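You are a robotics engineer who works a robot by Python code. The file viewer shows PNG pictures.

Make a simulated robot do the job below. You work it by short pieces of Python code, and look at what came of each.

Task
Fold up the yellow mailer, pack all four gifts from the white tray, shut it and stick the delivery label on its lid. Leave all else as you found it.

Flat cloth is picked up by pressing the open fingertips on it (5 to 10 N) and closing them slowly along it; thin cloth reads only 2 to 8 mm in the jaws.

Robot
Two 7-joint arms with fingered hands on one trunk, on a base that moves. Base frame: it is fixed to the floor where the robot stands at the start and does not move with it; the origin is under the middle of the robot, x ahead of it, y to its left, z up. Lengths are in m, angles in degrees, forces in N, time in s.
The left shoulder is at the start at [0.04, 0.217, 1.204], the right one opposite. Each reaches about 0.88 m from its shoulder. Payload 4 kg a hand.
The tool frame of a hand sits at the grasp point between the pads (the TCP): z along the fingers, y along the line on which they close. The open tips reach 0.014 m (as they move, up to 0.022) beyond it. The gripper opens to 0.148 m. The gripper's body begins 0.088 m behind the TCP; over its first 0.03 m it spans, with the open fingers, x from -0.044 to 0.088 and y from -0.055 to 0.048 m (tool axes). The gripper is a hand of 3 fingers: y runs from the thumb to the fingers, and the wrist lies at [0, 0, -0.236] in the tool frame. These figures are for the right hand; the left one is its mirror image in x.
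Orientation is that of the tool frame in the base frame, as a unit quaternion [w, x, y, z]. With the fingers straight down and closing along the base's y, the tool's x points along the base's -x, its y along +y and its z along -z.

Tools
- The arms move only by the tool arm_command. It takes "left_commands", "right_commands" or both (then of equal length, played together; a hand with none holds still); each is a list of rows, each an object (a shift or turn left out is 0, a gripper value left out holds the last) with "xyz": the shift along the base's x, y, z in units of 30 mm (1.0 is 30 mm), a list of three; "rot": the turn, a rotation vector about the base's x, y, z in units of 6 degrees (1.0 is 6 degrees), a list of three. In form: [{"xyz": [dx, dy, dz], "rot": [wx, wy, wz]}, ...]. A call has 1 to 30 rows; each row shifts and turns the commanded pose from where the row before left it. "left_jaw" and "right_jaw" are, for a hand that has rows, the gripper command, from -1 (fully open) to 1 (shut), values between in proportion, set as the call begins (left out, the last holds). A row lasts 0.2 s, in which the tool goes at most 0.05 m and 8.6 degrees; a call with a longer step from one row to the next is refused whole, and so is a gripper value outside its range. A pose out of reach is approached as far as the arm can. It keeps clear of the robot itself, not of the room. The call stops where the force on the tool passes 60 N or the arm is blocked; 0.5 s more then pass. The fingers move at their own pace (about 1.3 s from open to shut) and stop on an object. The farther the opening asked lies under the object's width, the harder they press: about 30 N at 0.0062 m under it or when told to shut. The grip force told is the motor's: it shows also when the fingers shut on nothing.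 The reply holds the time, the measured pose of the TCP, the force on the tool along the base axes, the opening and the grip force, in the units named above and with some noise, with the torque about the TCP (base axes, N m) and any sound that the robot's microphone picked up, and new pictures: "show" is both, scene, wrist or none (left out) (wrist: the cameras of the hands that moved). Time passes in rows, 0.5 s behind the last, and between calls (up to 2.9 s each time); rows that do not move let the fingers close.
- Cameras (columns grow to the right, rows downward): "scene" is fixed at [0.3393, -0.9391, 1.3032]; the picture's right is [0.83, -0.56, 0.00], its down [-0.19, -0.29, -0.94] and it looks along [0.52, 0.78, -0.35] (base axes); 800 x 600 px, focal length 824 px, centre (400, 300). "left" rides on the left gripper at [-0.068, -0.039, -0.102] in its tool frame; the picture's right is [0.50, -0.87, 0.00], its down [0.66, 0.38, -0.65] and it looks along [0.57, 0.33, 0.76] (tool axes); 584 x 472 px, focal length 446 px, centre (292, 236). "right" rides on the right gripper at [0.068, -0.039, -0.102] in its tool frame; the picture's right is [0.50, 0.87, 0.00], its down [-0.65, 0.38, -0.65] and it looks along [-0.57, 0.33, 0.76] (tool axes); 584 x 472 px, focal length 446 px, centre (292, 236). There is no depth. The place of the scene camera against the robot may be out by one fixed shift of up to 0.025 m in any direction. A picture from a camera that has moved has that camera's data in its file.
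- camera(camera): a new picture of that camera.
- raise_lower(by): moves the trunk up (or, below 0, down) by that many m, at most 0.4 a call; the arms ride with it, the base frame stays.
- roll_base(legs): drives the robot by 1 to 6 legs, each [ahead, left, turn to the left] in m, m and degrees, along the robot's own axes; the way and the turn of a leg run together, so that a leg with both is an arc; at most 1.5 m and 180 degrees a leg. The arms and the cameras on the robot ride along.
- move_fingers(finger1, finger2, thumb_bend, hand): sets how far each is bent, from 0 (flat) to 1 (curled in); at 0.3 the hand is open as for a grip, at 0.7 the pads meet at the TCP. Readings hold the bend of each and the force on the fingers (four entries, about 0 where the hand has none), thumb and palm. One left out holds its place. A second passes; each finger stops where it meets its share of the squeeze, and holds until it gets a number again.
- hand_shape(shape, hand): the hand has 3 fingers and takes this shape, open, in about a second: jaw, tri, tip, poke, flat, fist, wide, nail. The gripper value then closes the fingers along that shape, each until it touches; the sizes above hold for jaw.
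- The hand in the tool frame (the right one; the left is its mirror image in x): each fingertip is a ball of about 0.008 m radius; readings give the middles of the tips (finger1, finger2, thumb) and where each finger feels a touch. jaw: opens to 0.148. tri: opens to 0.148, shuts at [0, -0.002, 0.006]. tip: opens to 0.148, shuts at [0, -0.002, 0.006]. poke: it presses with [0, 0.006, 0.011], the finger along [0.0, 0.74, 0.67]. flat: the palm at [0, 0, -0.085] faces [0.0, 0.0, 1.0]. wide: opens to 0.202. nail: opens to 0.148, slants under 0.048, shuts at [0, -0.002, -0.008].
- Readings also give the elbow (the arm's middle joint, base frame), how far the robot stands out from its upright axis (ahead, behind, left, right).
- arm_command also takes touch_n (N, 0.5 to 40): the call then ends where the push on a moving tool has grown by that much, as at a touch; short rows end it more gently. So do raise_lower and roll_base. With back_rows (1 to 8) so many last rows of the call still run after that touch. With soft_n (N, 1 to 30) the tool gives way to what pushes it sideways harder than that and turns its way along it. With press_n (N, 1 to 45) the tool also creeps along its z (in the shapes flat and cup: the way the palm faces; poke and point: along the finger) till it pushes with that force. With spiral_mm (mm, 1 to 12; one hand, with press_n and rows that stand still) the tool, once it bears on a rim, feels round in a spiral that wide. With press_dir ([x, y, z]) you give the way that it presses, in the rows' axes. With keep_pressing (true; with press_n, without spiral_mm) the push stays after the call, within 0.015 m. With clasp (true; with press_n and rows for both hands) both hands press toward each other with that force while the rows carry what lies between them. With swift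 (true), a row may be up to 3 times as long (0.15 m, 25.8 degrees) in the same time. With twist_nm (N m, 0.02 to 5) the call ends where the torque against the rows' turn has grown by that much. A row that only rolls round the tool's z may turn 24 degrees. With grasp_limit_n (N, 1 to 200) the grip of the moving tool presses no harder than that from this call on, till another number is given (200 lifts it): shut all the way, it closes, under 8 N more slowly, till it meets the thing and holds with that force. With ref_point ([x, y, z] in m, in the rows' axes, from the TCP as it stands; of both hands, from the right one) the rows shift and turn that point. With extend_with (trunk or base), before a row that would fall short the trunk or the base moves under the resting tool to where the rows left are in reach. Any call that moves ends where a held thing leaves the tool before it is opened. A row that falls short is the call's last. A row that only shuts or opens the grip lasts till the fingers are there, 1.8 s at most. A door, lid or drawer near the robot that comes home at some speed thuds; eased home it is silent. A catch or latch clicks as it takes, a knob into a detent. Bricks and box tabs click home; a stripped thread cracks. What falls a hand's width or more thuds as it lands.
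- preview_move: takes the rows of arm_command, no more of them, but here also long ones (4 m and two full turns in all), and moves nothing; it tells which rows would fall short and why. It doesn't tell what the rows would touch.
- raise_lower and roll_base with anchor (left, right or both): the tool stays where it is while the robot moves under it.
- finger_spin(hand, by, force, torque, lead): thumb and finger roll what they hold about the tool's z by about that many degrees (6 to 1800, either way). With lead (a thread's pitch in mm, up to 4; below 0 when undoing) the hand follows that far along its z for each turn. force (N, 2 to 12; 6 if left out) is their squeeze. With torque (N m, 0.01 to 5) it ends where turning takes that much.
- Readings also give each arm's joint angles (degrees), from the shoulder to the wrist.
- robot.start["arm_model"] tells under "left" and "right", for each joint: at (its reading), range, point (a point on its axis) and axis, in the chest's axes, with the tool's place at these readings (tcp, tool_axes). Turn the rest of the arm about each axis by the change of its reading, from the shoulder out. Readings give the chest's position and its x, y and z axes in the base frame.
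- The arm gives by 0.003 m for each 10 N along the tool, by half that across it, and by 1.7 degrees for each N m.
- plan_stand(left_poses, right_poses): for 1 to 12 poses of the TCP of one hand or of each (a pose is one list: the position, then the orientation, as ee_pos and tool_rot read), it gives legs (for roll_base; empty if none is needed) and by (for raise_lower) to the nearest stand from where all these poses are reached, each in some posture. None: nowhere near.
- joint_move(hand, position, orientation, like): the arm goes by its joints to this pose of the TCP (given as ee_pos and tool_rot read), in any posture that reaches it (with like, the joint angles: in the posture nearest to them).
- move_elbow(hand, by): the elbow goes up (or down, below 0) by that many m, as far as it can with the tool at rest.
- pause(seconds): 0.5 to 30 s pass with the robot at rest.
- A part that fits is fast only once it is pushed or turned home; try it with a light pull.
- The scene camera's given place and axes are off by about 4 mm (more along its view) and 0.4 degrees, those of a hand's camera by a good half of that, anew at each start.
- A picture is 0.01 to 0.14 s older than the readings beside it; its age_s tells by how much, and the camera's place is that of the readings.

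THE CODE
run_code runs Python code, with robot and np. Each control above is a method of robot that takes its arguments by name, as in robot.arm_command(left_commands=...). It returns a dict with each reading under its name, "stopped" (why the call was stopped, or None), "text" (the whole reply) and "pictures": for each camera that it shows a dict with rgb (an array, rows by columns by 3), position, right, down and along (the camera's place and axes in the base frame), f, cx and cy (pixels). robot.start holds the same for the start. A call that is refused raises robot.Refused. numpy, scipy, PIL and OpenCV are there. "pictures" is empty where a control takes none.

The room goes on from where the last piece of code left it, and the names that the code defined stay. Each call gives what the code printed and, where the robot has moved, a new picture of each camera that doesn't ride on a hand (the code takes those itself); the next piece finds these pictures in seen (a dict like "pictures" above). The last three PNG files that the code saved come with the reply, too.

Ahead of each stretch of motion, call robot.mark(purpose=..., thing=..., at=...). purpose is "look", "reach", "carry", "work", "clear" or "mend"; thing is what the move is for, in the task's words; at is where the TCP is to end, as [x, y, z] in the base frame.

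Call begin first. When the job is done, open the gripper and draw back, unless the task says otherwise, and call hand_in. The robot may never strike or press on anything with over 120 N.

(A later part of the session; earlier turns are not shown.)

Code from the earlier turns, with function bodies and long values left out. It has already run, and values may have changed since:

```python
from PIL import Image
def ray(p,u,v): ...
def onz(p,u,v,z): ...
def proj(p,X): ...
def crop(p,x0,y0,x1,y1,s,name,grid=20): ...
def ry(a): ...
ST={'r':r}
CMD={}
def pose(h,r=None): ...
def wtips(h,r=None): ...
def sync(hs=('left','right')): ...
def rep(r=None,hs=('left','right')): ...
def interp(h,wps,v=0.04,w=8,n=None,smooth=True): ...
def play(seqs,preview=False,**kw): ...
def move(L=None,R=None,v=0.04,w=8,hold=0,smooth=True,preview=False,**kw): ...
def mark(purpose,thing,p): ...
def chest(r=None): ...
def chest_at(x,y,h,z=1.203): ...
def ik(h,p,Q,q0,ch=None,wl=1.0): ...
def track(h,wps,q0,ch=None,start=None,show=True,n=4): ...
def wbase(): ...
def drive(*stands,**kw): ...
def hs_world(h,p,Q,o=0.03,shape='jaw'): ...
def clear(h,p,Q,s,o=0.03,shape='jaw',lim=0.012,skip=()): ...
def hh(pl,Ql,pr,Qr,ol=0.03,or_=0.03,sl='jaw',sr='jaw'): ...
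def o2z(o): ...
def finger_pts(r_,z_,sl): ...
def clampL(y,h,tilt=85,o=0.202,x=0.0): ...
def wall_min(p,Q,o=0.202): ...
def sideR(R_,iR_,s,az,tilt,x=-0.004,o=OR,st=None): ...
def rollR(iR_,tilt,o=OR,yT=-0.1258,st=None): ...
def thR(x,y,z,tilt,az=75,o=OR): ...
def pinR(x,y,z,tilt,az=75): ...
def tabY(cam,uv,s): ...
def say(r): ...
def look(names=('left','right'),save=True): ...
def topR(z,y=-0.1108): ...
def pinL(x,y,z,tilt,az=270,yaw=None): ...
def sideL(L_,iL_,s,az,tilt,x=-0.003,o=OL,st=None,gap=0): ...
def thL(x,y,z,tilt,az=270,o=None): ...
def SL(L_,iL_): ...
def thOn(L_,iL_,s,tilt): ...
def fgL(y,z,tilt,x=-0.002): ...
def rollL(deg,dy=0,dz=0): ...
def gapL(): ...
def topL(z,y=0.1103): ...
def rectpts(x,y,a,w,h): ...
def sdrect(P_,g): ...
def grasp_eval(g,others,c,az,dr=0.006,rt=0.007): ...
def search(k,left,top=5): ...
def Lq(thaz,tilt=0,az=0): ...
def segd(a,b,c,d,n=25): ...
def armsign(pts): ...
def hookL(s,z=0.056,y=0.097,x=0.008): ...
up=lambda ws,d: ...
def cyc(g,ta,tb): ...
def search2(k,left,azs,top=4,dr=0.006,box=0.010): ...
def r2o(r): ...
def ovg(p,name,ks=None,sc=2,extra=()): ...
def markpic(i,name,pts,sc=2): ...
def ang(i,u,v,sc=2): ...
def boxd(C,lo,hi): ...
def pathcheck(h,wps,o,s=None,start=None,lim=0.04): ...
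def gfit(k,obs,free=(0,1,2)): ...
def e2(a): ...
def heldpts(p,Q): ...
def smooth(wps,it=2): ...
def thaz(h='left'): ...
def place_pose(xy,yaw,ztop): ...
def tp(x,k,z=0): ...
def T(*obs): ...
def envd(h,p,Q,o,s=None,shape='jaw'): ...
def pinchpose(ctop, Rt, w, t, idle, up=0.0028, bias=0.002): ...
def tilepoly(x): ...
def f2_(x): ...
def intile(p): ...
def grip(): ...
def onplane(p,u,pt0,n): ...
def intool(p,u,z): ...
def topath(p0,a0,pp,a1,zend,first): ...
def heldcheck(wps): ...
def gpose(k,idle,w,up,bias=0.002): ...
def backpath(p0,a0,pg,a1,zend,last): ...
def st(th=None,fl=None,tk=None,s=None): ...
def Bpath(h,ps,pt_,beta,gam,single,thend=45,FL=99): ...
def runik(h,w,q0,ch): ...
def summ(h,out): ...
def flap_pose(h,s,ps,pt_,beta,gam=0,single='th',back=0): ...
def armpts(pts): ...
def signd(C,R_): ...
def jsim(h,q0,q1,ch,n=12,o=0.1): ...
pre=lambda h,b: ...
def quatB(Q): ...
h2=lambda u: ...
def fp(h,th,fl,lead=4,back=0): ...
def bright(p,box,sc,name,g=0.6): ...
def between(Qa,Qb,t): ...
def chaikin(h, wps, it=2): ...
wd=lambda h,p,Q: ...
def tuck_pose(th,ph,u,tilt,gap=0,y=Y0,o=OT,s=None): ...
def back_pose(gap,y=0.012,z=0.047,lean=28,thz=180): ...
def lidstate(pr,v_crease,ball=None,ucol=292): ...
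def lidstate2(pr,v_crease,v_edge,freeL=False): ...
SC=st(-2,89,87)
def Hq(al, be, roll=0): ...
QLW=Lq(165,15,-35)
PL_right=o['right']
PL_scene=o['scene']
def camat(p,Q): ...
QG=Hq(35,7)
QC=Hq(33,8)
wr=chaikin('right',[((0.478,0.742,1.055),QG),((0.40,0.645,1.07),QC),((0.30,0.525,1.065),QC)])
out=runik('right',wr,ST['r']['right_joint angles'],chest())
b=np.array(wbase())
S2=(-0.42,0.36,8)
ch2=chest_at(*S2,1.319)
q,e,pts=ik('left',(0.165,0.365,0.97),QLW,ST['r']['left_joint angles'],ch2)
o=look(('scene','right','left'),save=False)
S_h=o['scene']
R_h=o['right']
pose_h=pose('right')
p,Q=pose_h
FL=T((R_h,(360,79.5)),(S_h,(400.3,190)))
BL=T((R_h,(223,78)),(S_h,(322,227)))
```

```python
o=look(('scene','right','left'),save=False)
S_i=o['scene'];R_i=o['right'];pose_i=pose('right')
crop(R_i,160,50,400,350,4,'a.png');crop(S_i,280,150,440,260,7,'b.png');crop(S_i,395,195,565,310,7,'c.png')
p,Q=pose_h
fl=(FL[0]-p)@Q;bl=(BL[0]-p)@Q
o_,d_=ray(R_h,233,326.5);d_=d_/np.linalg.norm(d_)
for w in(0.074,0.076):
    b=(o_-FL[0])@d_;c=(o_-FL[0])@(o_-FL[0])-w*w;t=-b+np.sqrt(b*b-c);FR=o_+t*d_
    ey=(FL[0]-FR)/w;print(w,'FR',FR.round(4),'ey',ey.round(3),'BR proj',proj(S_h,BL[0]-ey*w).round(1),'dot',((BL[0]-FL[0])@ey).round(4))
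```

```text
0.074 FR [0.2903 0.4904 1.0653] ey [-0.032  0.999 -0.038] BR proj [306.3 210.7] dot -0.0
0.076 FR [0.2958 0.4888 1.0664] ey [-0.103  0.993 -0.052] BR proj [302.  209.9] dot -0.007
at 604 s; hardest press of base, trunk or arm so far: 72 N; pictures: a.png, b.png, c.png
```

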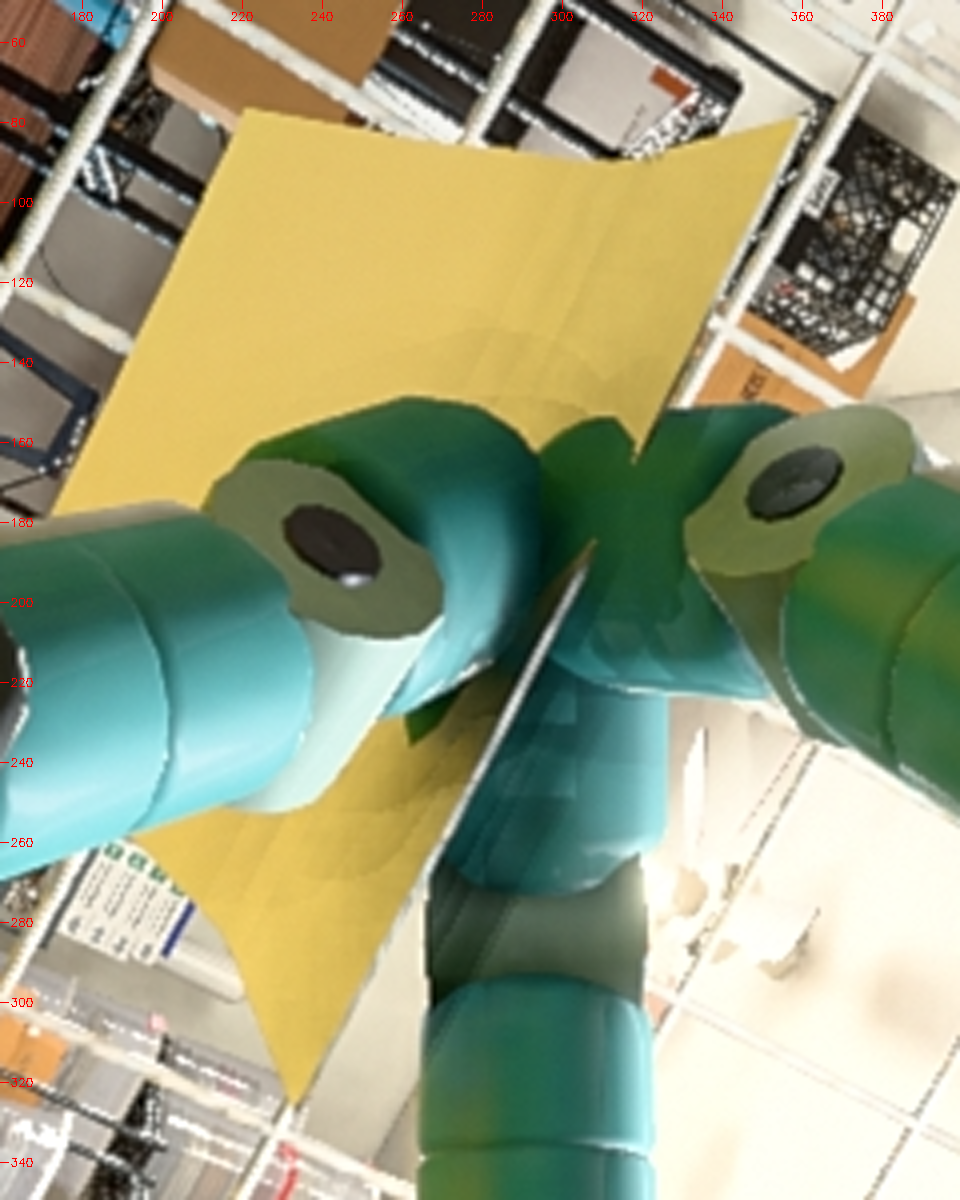

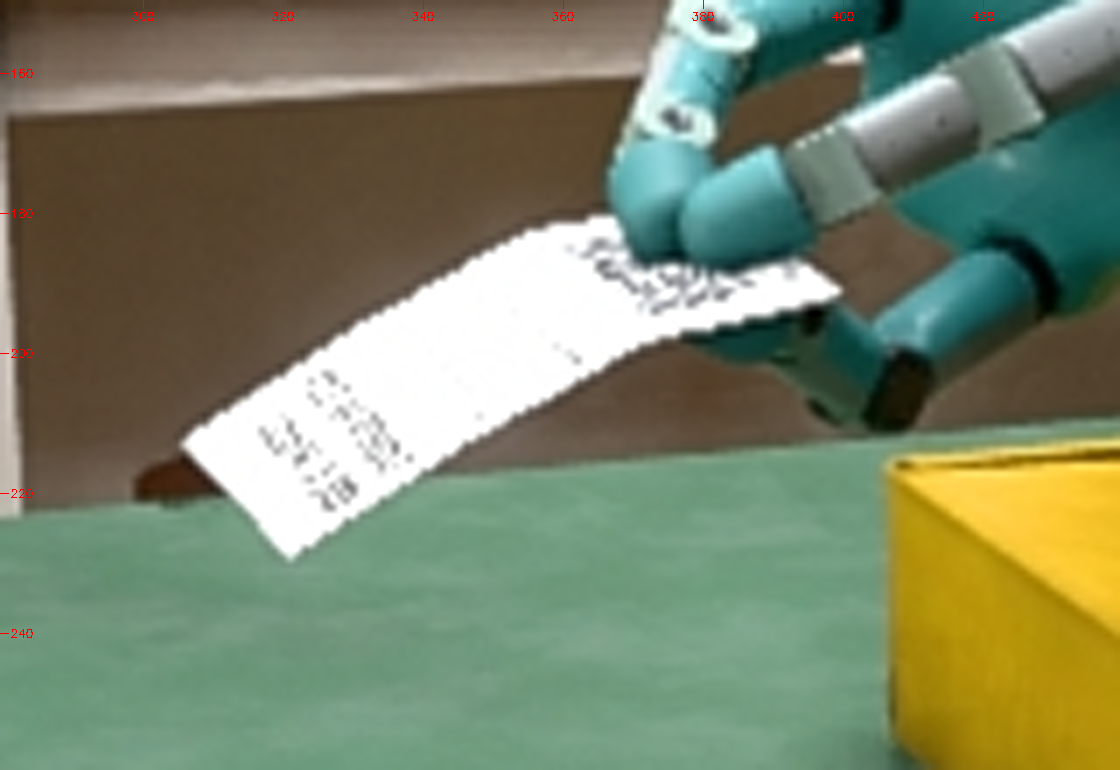

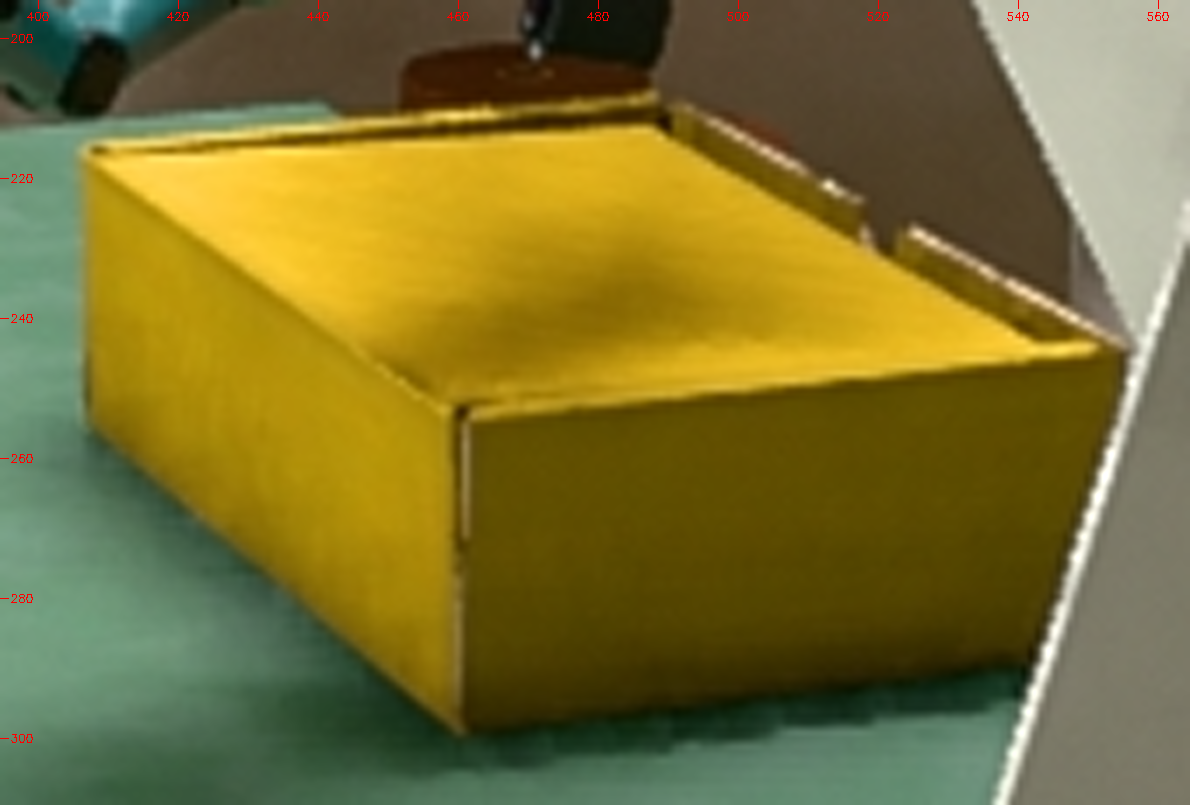

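```python
p,Q=pose_i
FLi=T((R_i,(360,79.5)),(S_i,(399.7,191)));BLi=T((R_i,(221,77)),(S_i,(321,229.5)));H1=T((R_i,(312,89.5)),(S_i,(372,198.5)))
print(FLi,BLi,H1,sep='\n')
o_,d_=ray(R_i,233,326.5);d_=d_/np.linalg.norm(d_);w=0.0742
b=(o_-FLi[0])@d_;c=(o_-FLi[0])@(o_-FLi[0])-w*w;FRi=o_+(-b+np.sqrt(b*b-c))*d_
ey=(FLi[0]-FRi)/w;ex=H1[0]-FLi[0];print('seg1',np.linalg.norm(ex),'perp',ex@ey,'rest',np.linalg.norm(BLi[0]-H1[0]),(BLi[0]-H1[0])@ey,proj(S_i,BLi[0]-ey*w))
ex=ex-ey*(ex@ey);ex/=np.linalg.norm(ex)
LT=Q.T@np.c_[ex,ey,np.cross(ex,ey)]      # label frame in the tool
FM=((FLi[0]+FRi)/2-p)@Q                  # middle of the front edge in the tool
print('ex',ex.round(3),'ey',ey.round(3),'FM',FM.round(4));d=BLi[0]-H1[0];print('rest slope',np.degrees(np.arctan2(-d[2],np.hypot(d[0],d[1]))))
# lid corners
print('lid FR',T((PL_scene,(488.5,212.5)),(PL_right,(-3,54))))
for u in [(408.5,217),(458,253)]: print(onz(S_i,*u,0.952).round(4))
for u in [(488.5,212.5)]: print(onz(S_i,*u,0.946).round(4),onz(S_i,*u,0.947).round(4))
YL=0.377;XF=0.1615;SEG=0.038
def zl(x): return 0.9525-(0.176-x)*0.042
def rpose(h1,a1):
    Rl=ry(a1);Qn=Rl@LT.T;fm=np.array(h1)-Rl[:,0]*SEG;return fm-Qn@FM,Qn
def hinge(a2,a3,dz=0): return np.array([XF-SEG*(np.cos(np.radians(a2))+np.cos(np.radians(a3))),YL,zl(XF)+dz+SEG*(np.sin(np.radians(a2))+np.sin(np.radians(a3)))])
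SC=st(-2.4,89,87);SC['x']=0.099;SC['y']=0.3975
for a1,a2,a3 in [(15,35,39),(20,32,28),(25,27,18),(30,24,8),(34,22,-2.4),(38,18,-2.4),(42,14,-2.4)]:
    pp,QQ=rpose(hinge(a2,a3),a1);print(a1,pp.round(4),QQ[:,2].round(2),clear('right',pp,QQ,SC,0.003,lim=0.015))
```

```text
(array([0.2902, 0.5681, 1.0615]), [[1.3, 1.2], [-0.0, 0.4]])
(array([0.3955, 0.569 , 1.0213]), [[-0.7, -0.8], [-0.1, -0.3]])
(array([0.3278, 0.5691, 1.0552]), [[0.2, 0.2], [0.0, 0.1]])
seg1 0.03813130329377798 perp -0.0002593351567844728 rest 0.0757612724779718 -0.0015860719770332324 [304.8715 213.229 ]
ex [ 0.986  0.033 -0.164] ey [-0.04   0.998 -0.038] FM [ 0.0052 -0.0033 -0.0065]
rest slope 26.63995500523002
lid FR (array([0.0324, 0.2984, 0.9462]), [[0.3, 0.2], [-0.7, 1.5]])
[0.1802 0.3011 0.952 ]
[0.1825 0.5135 0.952 ]
[0.032  0.2964 0.946 ] [0.0337 0.2999 0.947 ]
15 [0.0729 0.3759 1.009 ] [ 0.84  0.51 -0.2 ] 
20 [0.0689 0.3759 1.0036] [ 0.82  0.51 -0.27] F-th2:14
25 [0.066  0.3759 0.9969] [ 0.79  0.51 -0.34] F-th2:11 F-th1:12
30 [0.0651 0.3759 0.9909] [ 0.76  0.51 -0.41] F-th2:9 F-th1:9 lid-th1:12 tuck-th1:14 lid-th0:15
34 [0.0656 0.3759 0.9844] [ 0.73  0.51 -0.46] F-th1:6 F-th2:6 lid-th1:7 lid-th0:9 tuck-th1:10
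38 [0.0661 0.3759 0.9834] [ 0.69  0.51 -0.51] lid-th1:7 F-th1:8 F-th2:9 lid-th0:10 tuck-th1:11
42 [0.0669 0.3759 0.9823] [ 0.66  0.51 -0.56] lid-th1:8 lid-th0:10 F-th1:10 F-th2:12 tuck-th1:12 lid-thtip:15
at 604 s; hardest press of base, trunk or arm so far: 72 N; pictures: none, as the robot has not moved
```

```python
sync()
pL,QLc=pose('left');TIPL=(wtips('left')-pL)@QLc;print(TIPL.round(4))
QP=Lq(60,16,-10)
def ltip(t,Q=QP,i=0): return (np.array(t)-Q@TIPL[i],Q)
print((ltip((0.142,YL,0.96))[0]+TIPL@QP.T).round(3))
R1=rpose(hinge(35,39,0.012),15);RF=rpose(hinge(18,-2.4),38)
for t in[(0.145,YL,1.02),(0.142,YL,0.96)]:
    print(hh(*ltip(t),*R1,0.041,0.003),hh(*ltip(t),*RF,0.041,0.003))
wr=chaikin('right',[((0.16,0.43,1.06),between(pose('right')[1],R1[1],0.6)),(R1[0]+[0.005,0.003,0.018],R1[1]),R1])
wl=chaikin('left',[((0.08,0.575,1.055),between(QLc,QP,0.35)),((0.165,0.47,1.06),between(QLc,QP,0.8)),ltip((0.150,YL+0.01,1.025))])
sr=interp('right',wr,0.025,8);sl=interp('left',wl,0.03,9);print(len(sr),len(sl))
dl=7
seqs={'right':sr,'left':[CMD['left']]*dl+sl};N=max(len(v) for v in seqs.values());seqs={h:v+[v[-1]]*(N-len(v)) for h,v in seqs.items()}
def labpts(p,Q):
    Rl=Q@LT;fm=p+Q@FM;h1=fm+Rl[:,0]*SEG;d=Rl@ry(22)[:,0]
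    return np.array([c+Rl[:,1]*y for c in list(np.linspace(fm,h1,4))+list(np.linspace(h1,h1+d*0.076,7)) for y in np.linspace(-0.037,0.037,5)])
for (pl,Ql),(pr,Qr) in zip(seqs['left'],seqs['right']):
    C,R_,Nn=hs_world('left',pl,Ql,0.041);lp=labpts(pr,Qr)
    print(pl.round(2),pr.round(2),hh(pl,Ql,pr,Qr,0.041,0.003),'label-left %.0f'%(1000*(np.linalg.norm(C[:,None]-lp[None],axis=2).min(1)-R_).min()),'low',lp[:,2].min().round(3),lp[:,0].max().round(3),'sign %.0f'%(1000*envd('left',pl,Ql,0.041,SC)['sign'][0]),clear('right',pr,Qr,SC,0.003,lim=0.03)[:20])
out=runik('left',sl,ST['r']['left_joint angles'],chest());print(summ('left',out),min(signd(*armpts(o_[2])) for o_ in out))
play(seqs,preview=True)
```

```text
[[-0.0243  0.0143  0.0061]
 [ 0.0251  0.0137  0.0058]
 [ 0.0001 -0.0282  0.0057]]
[[0.142 0.377 0.96 ]
 [0.183 0.353 0.973]
 [0.183 0.402 0.971]]
f11-f20:21 f11-f21:47
f12-f2tip:8 f12-f20:14
13 14
[0.03 0.62 1.03] [0.29 0.52 1.06] f11-cam:104 label-left 229 low 1.015 0.386 sign 84 
[0.03 0.62 1.03] [0.27 0.51 1.06] f11-cam:94 label-left 213 low 1.014 0.366 sign 84 
[0.03 0.62 1.03] [0.25 0.5  1.06] f11-cam:89 label-left 197 low 1.012 0.346 sign 84 
[0.03 0.62 1.03] [0.23 0.48 1.06] f11-cam:89 label-left 182 low 1.011 0.326 sign 84 
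[0.03 0.62 1.03] [0.21 0.47 1.06] f11-cam:93 label-left 170 low 1.009 0.306 sign 84 
[0.03 0.62 1.03] [0.19 0.45 1.06] f11-cam:101 label-left 159 low 1.007 0.286 sign 84 
[0.03 0.62 1.03] [0.17 0.44 1.06] f11-cam:113 label-left 152 low 1.005 0.265 sign 84 
[0.04 0.62 1.03] [0.15 0.43 1.06] f11-cam:121 label-left 141 low 1.002 0.245 sign 84 
[0.05 0.61 1.04] [0.13 0.41 1.05] f12-f12:120 label-left 127 low 0.998 0.225 sign 87 
[0.06 0.6  1.04] [0.11 0.4  1.05] f12-f12:115 label-left 117 low 0.992 0.204 sign 94 
[0.07 0.58 1.05] [0.09 0.39 1.04] f12-f11:114 label-left 110 low 0.986 0.184 sign 105 
[0.08 0.57 1.05] [0.08 0.38 1.03] f11-f11:115 label-left 108 low 0.975 0.165 sign 121 
[0.1  0.55 1.05] [0.07 0.38 1.02] f11-f11:107 label-left 102 low 0.964 0.162 sign 125 F-th2:29
[0.11 0.54 1.06] [0.07 0.38 1.02] f11-f11:96 label-left 91 low 0.964 0.162 sign 128 F-th2:29
[0.13 0.52 1.06] [0.07 0.38 1.02] f11-f11:85 label-left 80 low 0.964 0.162 sign 133 F-th2:29
[0.14 0.5  1.06] [0.07 0.38 1.02] f11-f11:75 label-left 69 low 0.964 0.162 sign 143 F-th2:29
[0.15 0.48 1.06] [0.07 0.38 1.02] f11-f11:67 label-left 57 low 0.964 0.162 sign 159 F-th2:29
[0.16 0.45 1.05] [0.07 0.38 1.02] f11-f11:58 label-left 46 low 0.964 0.162 sign 182 F-th2:29
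[0.17 0.43 1.05] [0.07 0.38 1.02] f11-f1tip:47 label-left 36 low 0.964 0.162 sign 210 F-th2:29
[0.17 0.4  1.04] [0.07 0.38 1.02] f11-f2tip:36 label-left 31 low 0.964 0.162 sign 225 F-th2:29
[0.18 0.39 1.04] [0.07 0.38 1.02] f11-f2tip:31 label-left 30 low 0.964 0.162 sign 233 F-th2:29
err 0.0 jump 8 marg 26 q0 [ 101.   45. -116.  115.  100.  -67.   62.] q1 [ 85.   3. -92.  74. 100. -92. -29.] |q6|max 92 elb0 [-0.16  0.85  1.35] elb1 [-0.04  0.63  1.28] 0.17998349390625892
every row is in reach
left fingertips at the last pose, as now bent (base frame): [[1.083, 0.067, 1.024], [1.05, 0.101, 1.037], [1.038, 0.053, 1.034]]
right fingertips at the last pose, as now bent (base frame): [[1.159, 0.056, 1.024], [1.157, 0.065, 1.024], [1.16, 0.06, 1.014]]
at 604 s; hardest press of base, trunk or arm so far: 72 N; pictures: scene
```

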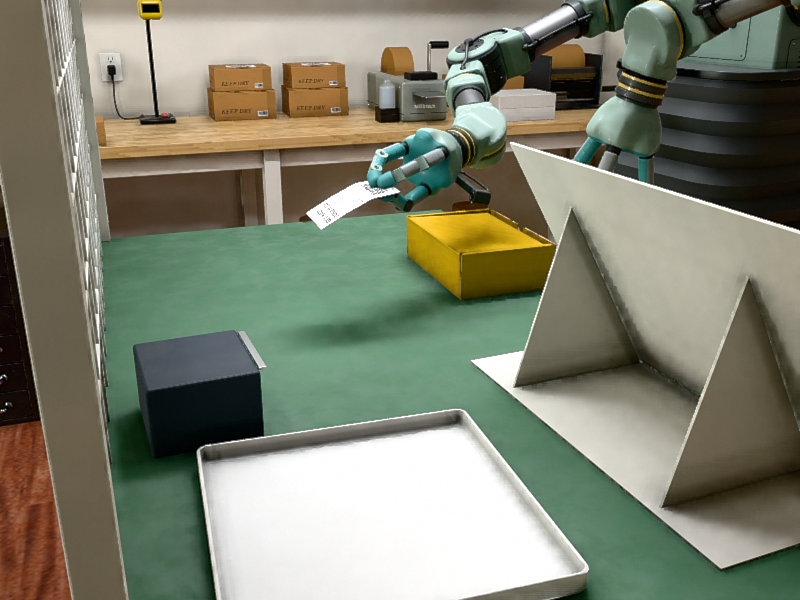

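```python
QP=Lq(60,15,-20)
wl=chaikin('left',[((0.08,0.575,1.055),between(QLc,QP,0.35)),((0.168,0.47,1.06),between(QLc,QP,0.8)),ltip((0.155,YL+0.008,1.022),QP)])
sl=interp('left',wl,0.03,8);sr=interp('right',wr,0.022,8)
seqs={'right':sr,'left':[CMD['left']]*6+sl};N=max(len(v) for v in seqs.values());seqs={h:v+[v[-1]]*(N-len(v)) for h,v in seqs.items()}
print(N,min((hh(pl,Ql,pr,Qr,0.041,0.003) for (pl,Ql),(pr,Qr) in zip(seqs['left'],seqs['right'])),key=lambda s:int(s.split(':')[1])))
mark('carry','delivery label',RF[0])
r=play(seqs);rep()
o=look(('scene','left','right'),save=False)
Image.fromarray(o['left']['rgb']).save('left.png');Image.fromarray(o['right']['rgb']).save('right.png')
crop(o['scene'],395,130,585,310,6,'b.png')
```

```text
21 f11-f2tip:34
L p [0.1807 0.3808 1.0352] z [ 0.24 -0.09 -0.97] y [-0.5  -0.87 -0.04] F [-0.8  0.2  0.2] M [-0.    0.02  0.01] open 0.0412 grip 0.0 wide [0.59, 0.59, 0.59] ff [0.0, 0.0, 0.1, 0.0, 0.1, 0.0]
   tips [[0.1548, 0.3797, 1.0225], [0.1963, 0.3561, 1.0354], [0.1962, 0.4047, 1.0309]] elbow [-0.043  0.625  1.326] q [92.2, 2.5, -104.2, 72.0, 107.9, -77.8, -34.4]
R p [0.0743 0.3755 1.02  ] z [ 0.84  0.5  -0.2 ] y [0.22 0.04 0.98] F [ 0.7  0.5 -0.4] M [-0.    0.01 -0.01] open 0.0026 grip 29.8 wide [0.72, 0.71, 0.69] ff [0.1, 0.1, 0.0, 0.1, 25.6, 0.0]
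   tips [[0.0767, 0.3812, 1.0229], [0.0808, 0.3737, 1.0221], [0.0757, 0.3773, 1.0125]] elbow [-0.101 -0.017  1.108] q [46.2, 39.4, -94.1, 128.4, -12.0, -81.1, 116.2]
t | 609.1 | chest | [-0.41   0.364  1.315] | right_touch: [-, -, [-0.0004, -0.0018, 0.0049]] | left joints allow a turn about the tool's z of: [140.0, -230.0] | right joints allow a turn about the tool's z of: [170.0, -340.0] | hardest press of base, trunk or arm so far: 72 N
at 609 s; hardest press of base, trunk or arm so far: 72 N; pictures: scene, left.png, right.png, b.png
```

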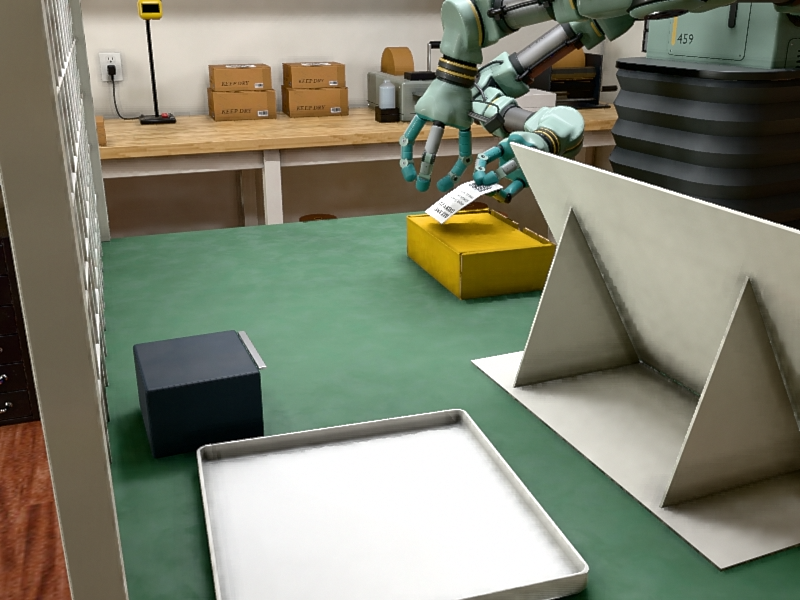

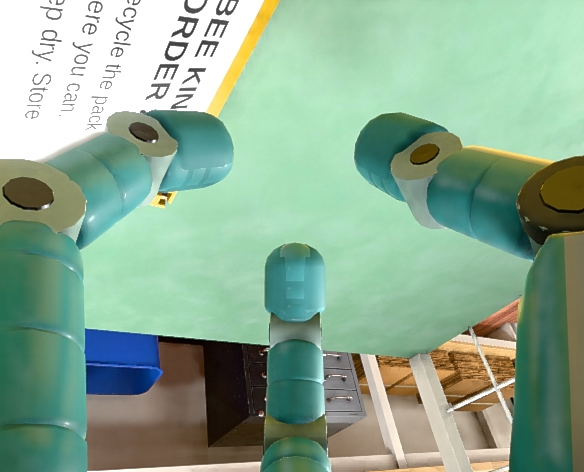

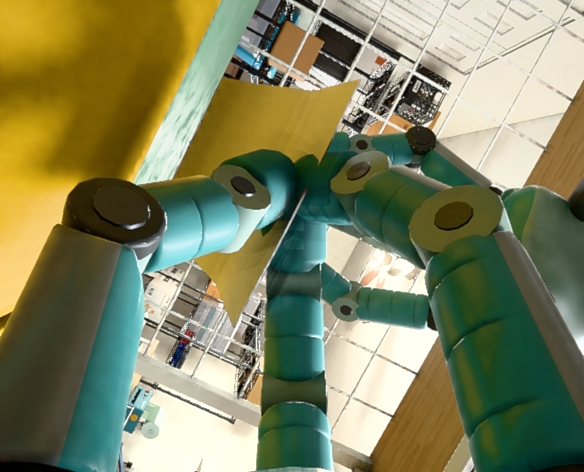

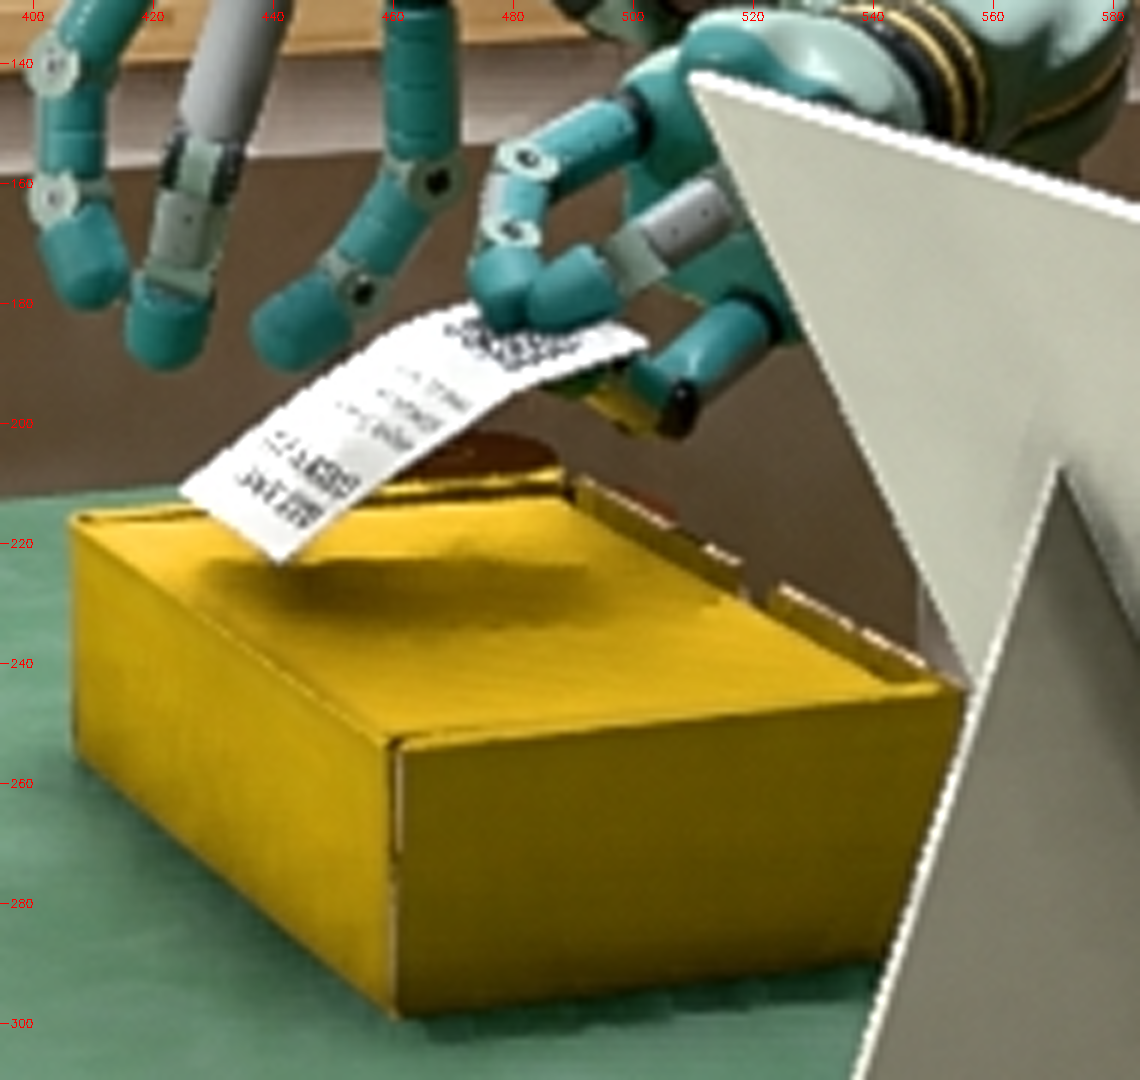

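```python
S_j,L_j,R_j=o['scene'],o['left'],o['right']
BLj=T((R_j,(222.5,77.5)),(S_j,(441,223.5)));print(BLj)
z=BLj[0][2]
print('BR',onz(S_j,424,211.5,z).round(4))
print('label edge L',[onz(L_j,*u,z).round(4).tolist() for u in[(266,0),(207,110)]])
print('lid edge L',[onz(L_j,*u,0.952).round(4).tolist() for u in[(281,0),(217,114)]])
print('FL',T((R_j,(360,79.5)),(S_j,(502.5,186.5))))
crop(L_j,130,0,310,220,5,'a.png')
```

```text
(array([0.1683, 0.4131, 0.9691]), [[-0.9, -1.1], [-0.1, -0.4]])
BR [0.1671 0.3379 0.9691]
label edge L [[0.1688, 0.4081, 0.9691], [0.1677, 0.3609, 0.9691]]
lid edge L [[0.1793, 0.4047, 0.952], [0.178, 0.3495, 0.952]]
FL (array([0.0673, 0.4152, 1.0193]), [[-0.6, -0.5], [0.0, -0.1]])
at 609 s; hardest press of base, trunk or arm so far: 72 N; pictures: a.png
```

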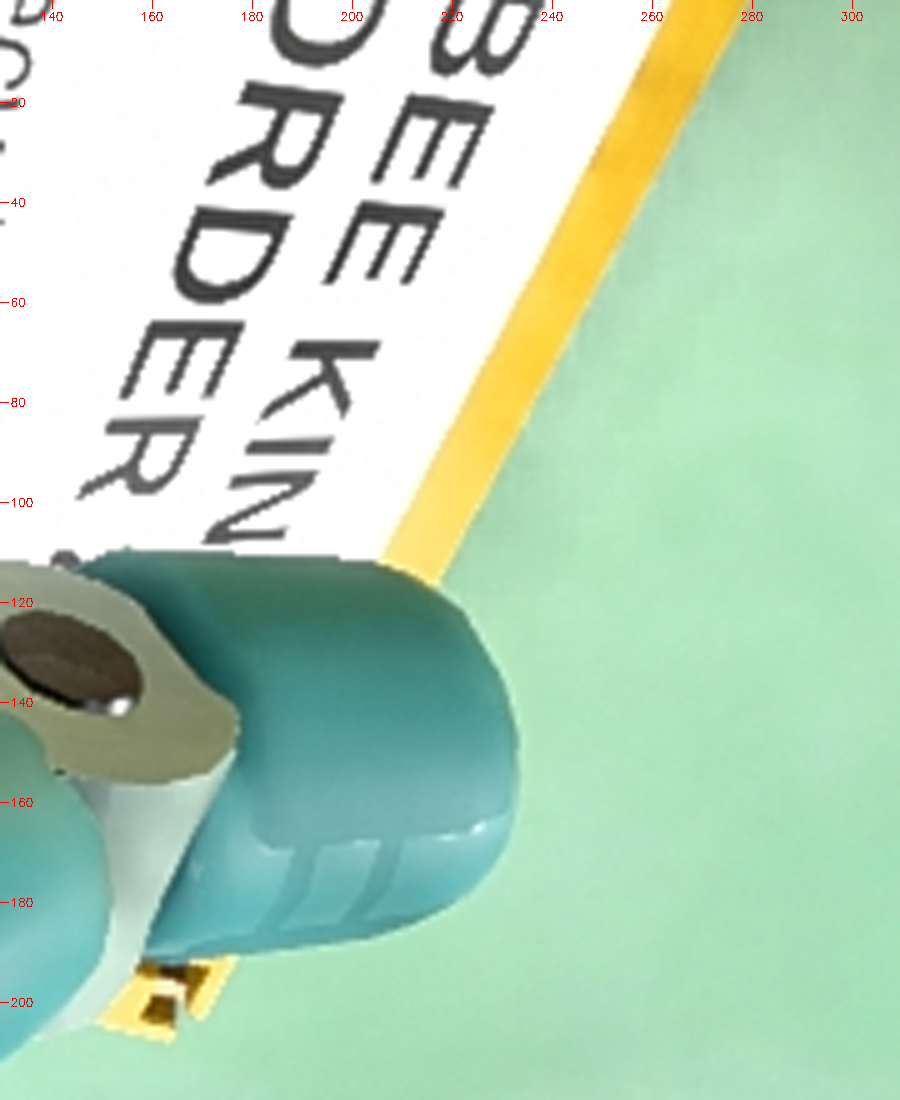

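```python
XF=0.1625
cfg=[(15,31.5,35.5,0.003),(17,31,32,0),(21,30,26,0),(26,27,18,0),(31,24,8,0),(35,21,0,0),(38,18,-2.4,0)]
wr=[rpose(hinge(a2,a3,dz),a1) for a1,a2,a3,dz in cfg]
print([ (w_[0].round(4).tolist(),clear('right',*w_,SC,0.003,lim=0.012)) for w_ in wr])
sr=interp('right',wr,0.005,2.5);sl=interp('left',[ltip((0.148,YL,0.982),QP)],0.007,4)
seqs={'right':sr,'left':[CMD['left']]*(len(sr)-len(sl))+sl};print(len(sr),len(sl))
print([hh(pl,Ql,pr,Qr,0.041,0.003) for (pl,Ql),(pr,Qr) in zip(seqs['left'],seqs['right'])])
mark('carry','delivery label',wr[-1][0])
r=play(seqs,touch_n=6);rep()
o=look(('scene','left','right'),save=False)
Image.fromarray(o['left']['rgb']).save('left.png');Image.fromarray(o['right']['rgb']).save('right.png')
crop(o['scene'],395,130,585,310,6,'b.png')
```

```text
[([0.0712, 0.3759, 1.0082], ''), ([0.0702, 0.3759, 1.004], ''), ([0.0688, 0.3759, 1.0018], ''), ([0.0673, 0.3759, 0.9974], ''), ([0.0664, 0.3759, 0.9913], 'F-th2:11 F-th1:11'), ([0.0667, 0.3759, 0.9858], 'F-th1:8 F-th2:9 lid-th1:9 lid-th0:11 tuck-th1:12'), ([0.0671, 0.3759, 0.9835], 'lid-th1:7 F-th1:8 F-th2:9 lid-th0:10 tuck-th1:11')]
13 7
['f11-f2tip:36', 'f11-f2tip:39', 'f11-f2tip:42', 'f11-f2tip:45', 'f11-f20:47', 'f11-f20:48', 'f11-f20:48', 'f11-f20:45', 'f11-f20:42', 'f11-f20:39', 'f11-f20:36', 'f11-f20:33', 'f11-f20:31']
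L p [0.1755 0.3759 0.9922] z [ 0.24 -0.09 -0.97] y [-0.49 -0.87 -0.04] F [ 0.6  1.1 -0.4] M [ 0.01 -0.01  0.04] open 0.0412 grip 0.0 wide [0.59, 0.59, 0.59] ff [0.0, 0.0, 0.0, 0.1, 0.1, 0.0]
   tips [[0.1496, 0.3747, 0.9795], [0.1911, 0.3512, 0.9924], [0.1909, 0.3998, 0.988]] elbow [-0.046  0.616  1.301] q [88.2, 1.4, -106.7, 71.3, 103.0, -73.5, -33.9]
R p [0.0686 0.3737 0.9851] z [ 0.69  0.51 -0.51] y [0.58 0.04 0.82] F [-0.1  0.8 -0.3] M [-0.    0.01 -0.01] open 0.0026 grip 29.9 wide [0.72, 0.71, 0.69] ff [0.0, 0.0, 0.0, 0.1, 25.9, 0.0]
   tips [[0.072, 0.3793, 0.9869], [0.0754, 0.3718, 0.9845], [0.067, 0.3754, 0.9777]] elbow [-0.087 -0.023  1.136] q [51.0, 40.7, -91.0, 129.5, 15.4, -77.0, 115.6]
t | 612.7 | chest | [-0.41   0.364  1.319] | right_touch: [-, -, [0.0005, -0.0014, 0.0046]] | left joints allow a turn about the tool's z of: [140.0, -230.0] | right joints allow a turn about the tool's z of: [140.0, -340.0] | hardest press of base, trunk or arm so far: 72 N
at 613 s; hardest press of base, trunk or arm so far: 72 N; pictures: scene, left.png, right.png, b.png
```

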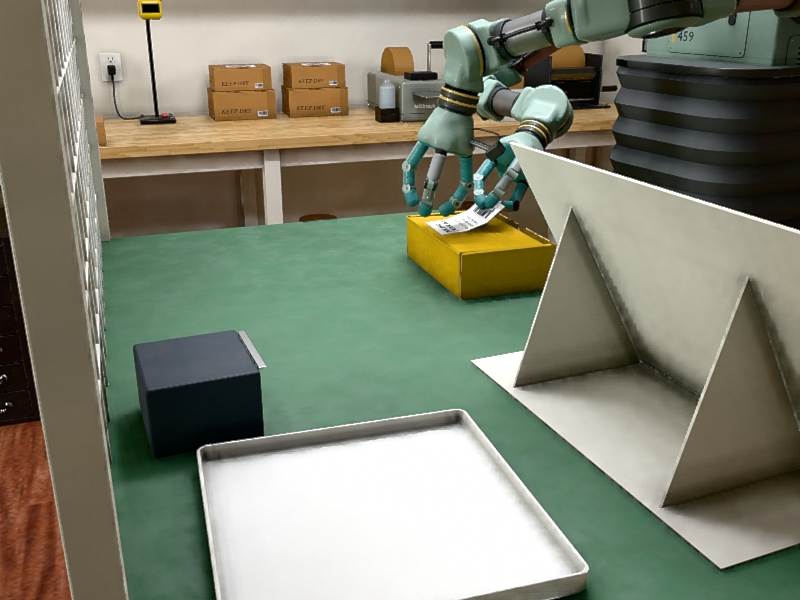

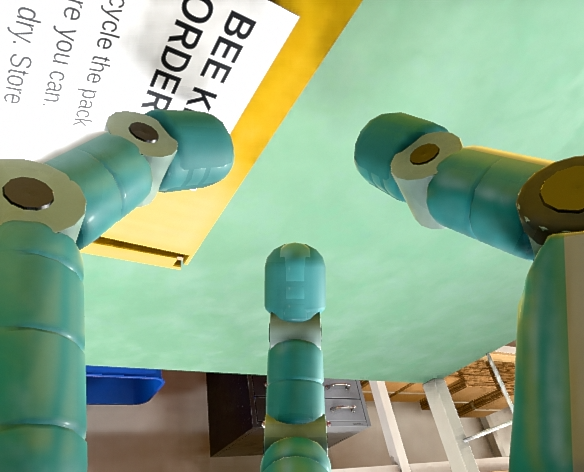

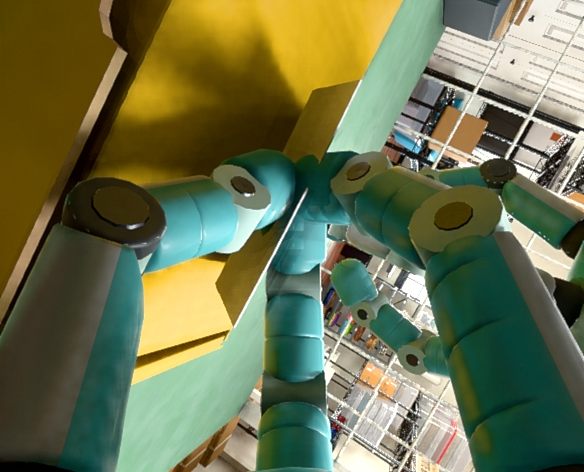

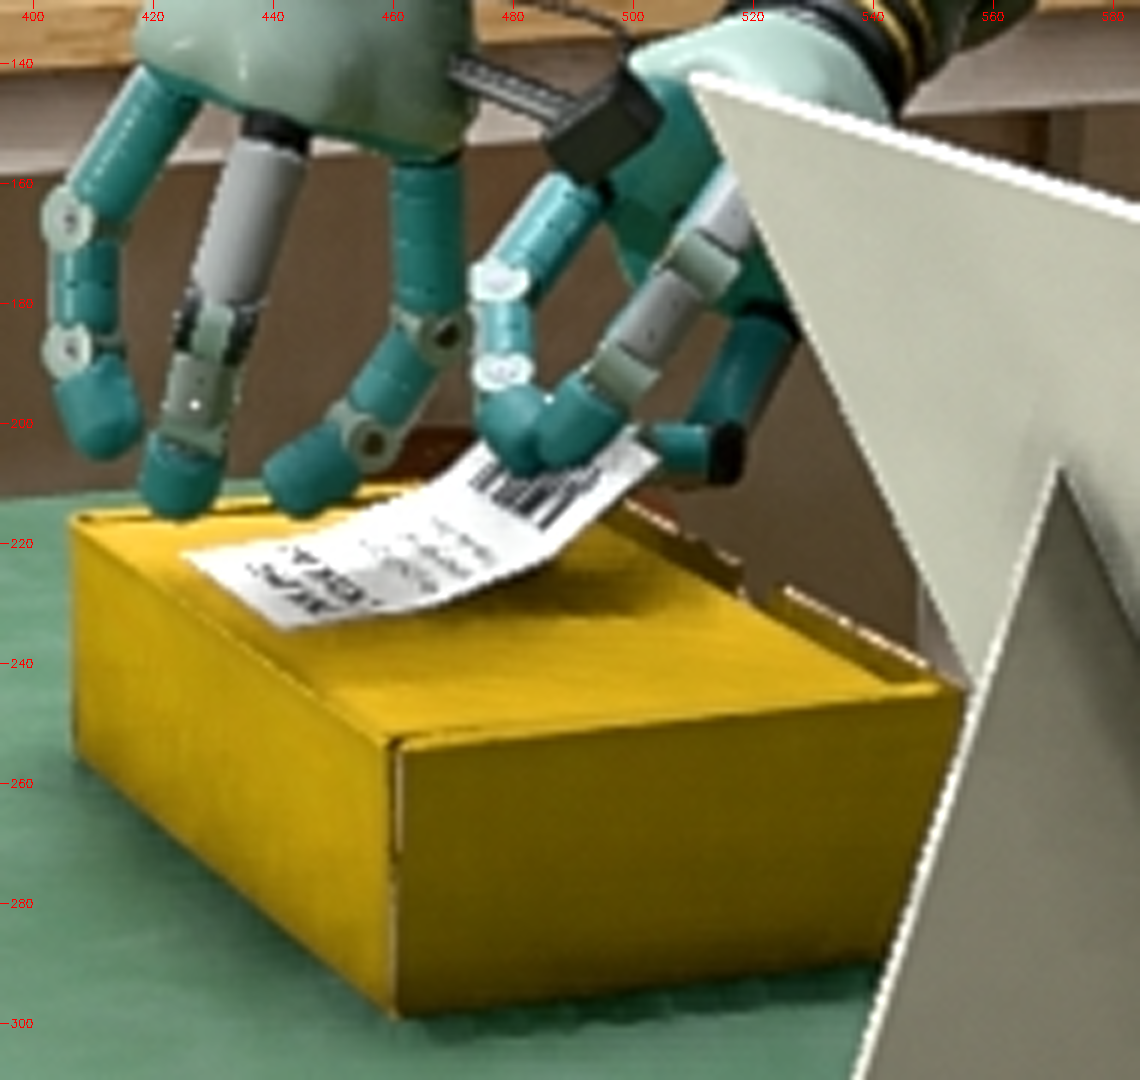

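```python
L_k=o['left']
print('label edge',[onz(L_k,*u,0.9525).round(4).tolist() for u in[(299,16),(231,133)]],'left side',onz(L_k,267,0,0.9525).round(4))
print('lid edge',[onz(L_k,*u,0.9525).round(4).tolist() for u in[(362,0),(190,258)]],'lid right',[onz(L_k,*u,0.9525).round(4).tolist() for u in[(100,237),(180,254)]])
print('scene',[onz(o['scene'],*u,0.9525).round(4).tolist() for u in[(441,234.5),(424,221.5)]])
```

```text
label edge [[0.1646, 0.4106, 0.9525], [0.1644, 0.3654, 0.9525]] left side [0.1543 0.4103 0.9525]
lid edge [[0.1784, 0.4224, 0.9525], [0.1775, 0.2918, 0.9525]] lid right [[0.1373, 0.2948, 0.9525], [0.1721, 0.2934, 0.9525]]
scene [[0.1698, 0.4181, 0.9525], [0.1669, 0.338, 0.9525]]
at 613 s; hardest press of base, trunk or arm so far: 72 N; pictures: none, as the robot has not moved
```

```python
p,Q=CMD['left']
mark('work','delivery label',p+[-0.003,0,-0.022])
seq=[(p+[-0.001*min(k,3),0,-dz],Q) for k,dz in enumerate([0.005,0.010,0.015,0.018,0.020,0.022,0.024,0.026,0.028],1)]
r=play({'left':seq},touch_n=6);rep()
o=look(('scene','left','right'),save=False)
Image.fromarray(o['left']['rgb']).save('left.png');Image.fromarray(o['right']['rgb']).save('right.png')
crop(o['scene'],395,130,585,310,6,'b.png')
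```

```text
L p [0.171  0.3757 0.9703] z [ 0.24 -0.09 -0.97] y [-0.49 -0.87 -0.04] F [-0.3  0.7  3. ] M [-0.02  0.07  0.01] open 0.0409 grip 0.0 wide [0.6, 0.59, 0.59] ff [2.9, 0.1, 0.0, 0.0, 0.0, 0.1]
   tips [[0.1461, 0.3758, 0.9573], [0.1866, 0.351, 0.9705], [0.1864, 0.3996, 0.966]] elbow [-0.043  0.616  1.284] q [85.9, 1.2, -107.1, 70.6, 100.7, -72.2, -34.0]
R p [0.0679 0.374  0.985 ] z [ 0.69  0.51 -0.51] y [0.57 0.04 0.82] F [ 0.2 -0.4 -0.7] M [-0.01  0.02  0.02] open 0.0026 grip 30.3 wide [0.72, 0.71, 0.69] ff [0.0, 0.0, 0.0, 0.0, 26.3, 0.0]
   tips [[0.0712, 0.3797, 0.9868], [0.0753, 0.3709, 0.9838], [0.0663, 0.3758, 0.9776]] elbow [-0.087 -0.023  1.136] q [51.0, 40.7, -91.0, 129.3, 15.3, -76.8, 115.6]
t | 615.1 | chest | [-0.41   0.364  1.319] | left_touch: [[-0.0244, 0.0082, 0.0156], -, -] | right_touch: [-, -, [-0.0001, -0.0026, 0.0038]] | left joints allow a turn about the tool's z of: [130.0, -220.0] | hardest press of base, trunk or arm so far: 72 N | stopped in row 9 (left hand): the force on the tool changed by as much as was asked; the commanded pose now lies on the row's line, as far along as the tool got
at 615 s; hardest press of base, trunk or arm so far: 72 N; pictures: scene, left.png, right.png, b.png
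```

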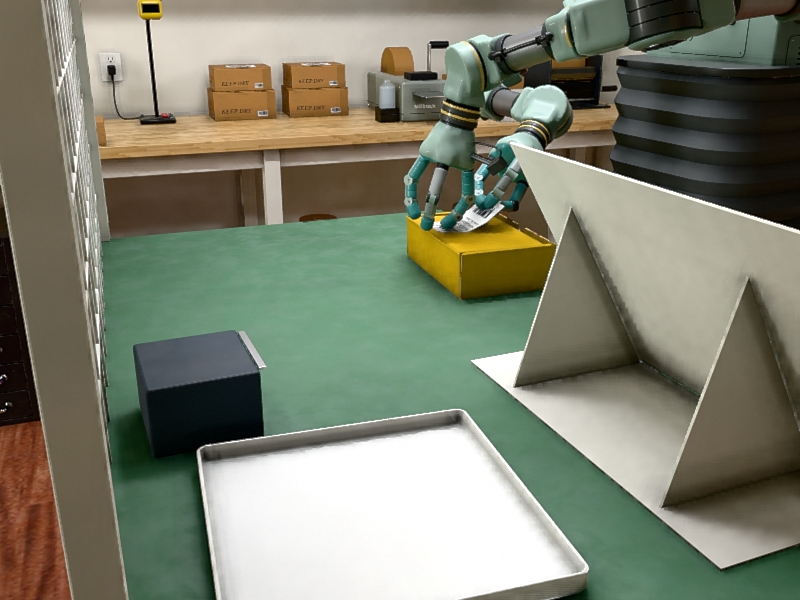

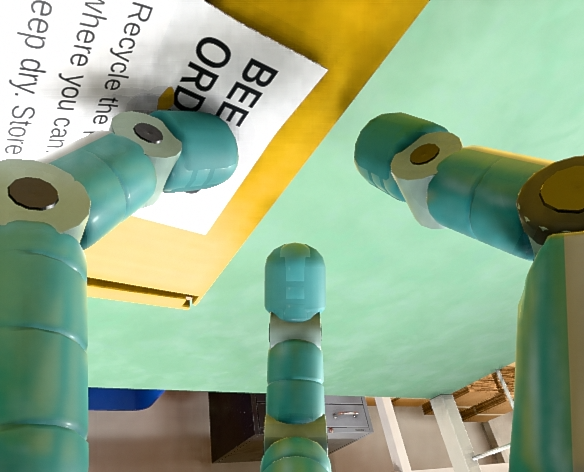

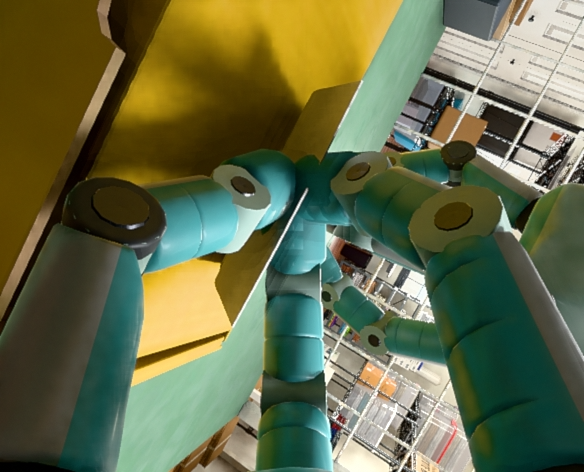

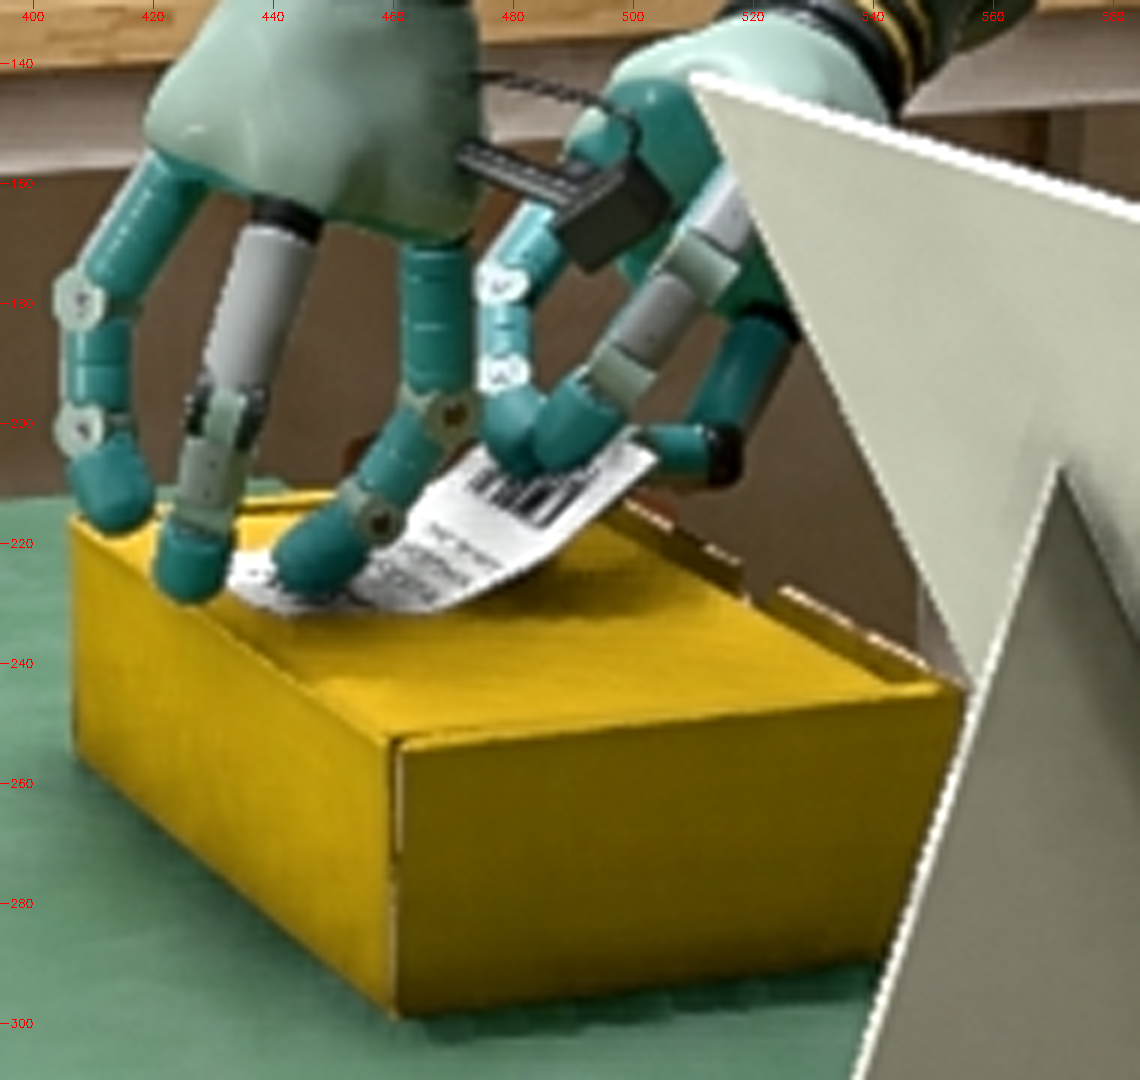

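```python
crop(o['left'],0,0,400,300,3,'a.png');crop(o['scene'],415,195,515,245,12,'b.png')
print(T((o['left'],(327,70.5)),(o['scene'],(441,232))))
print([onz(o['left'],*u,0.9525).round(4).tolist() for u in[(327,70.5),(207,235),(167,98),(200,0)]])
```

```text
(array([0.1654, 0.4078, 0.9531]), [[0.4, 0.9], [0.1, 0.1]])
[[0.1655, 0.4077, 0.9525], [0.1625, 0.3339, 0.9525], [0.1313, 0.383, 0.9525], [0.1296, 0.4096, 0.9525]]
at 615 s; hardest press of base, trunk or arm so far: 72 N; pictures: a.png, b.png
```

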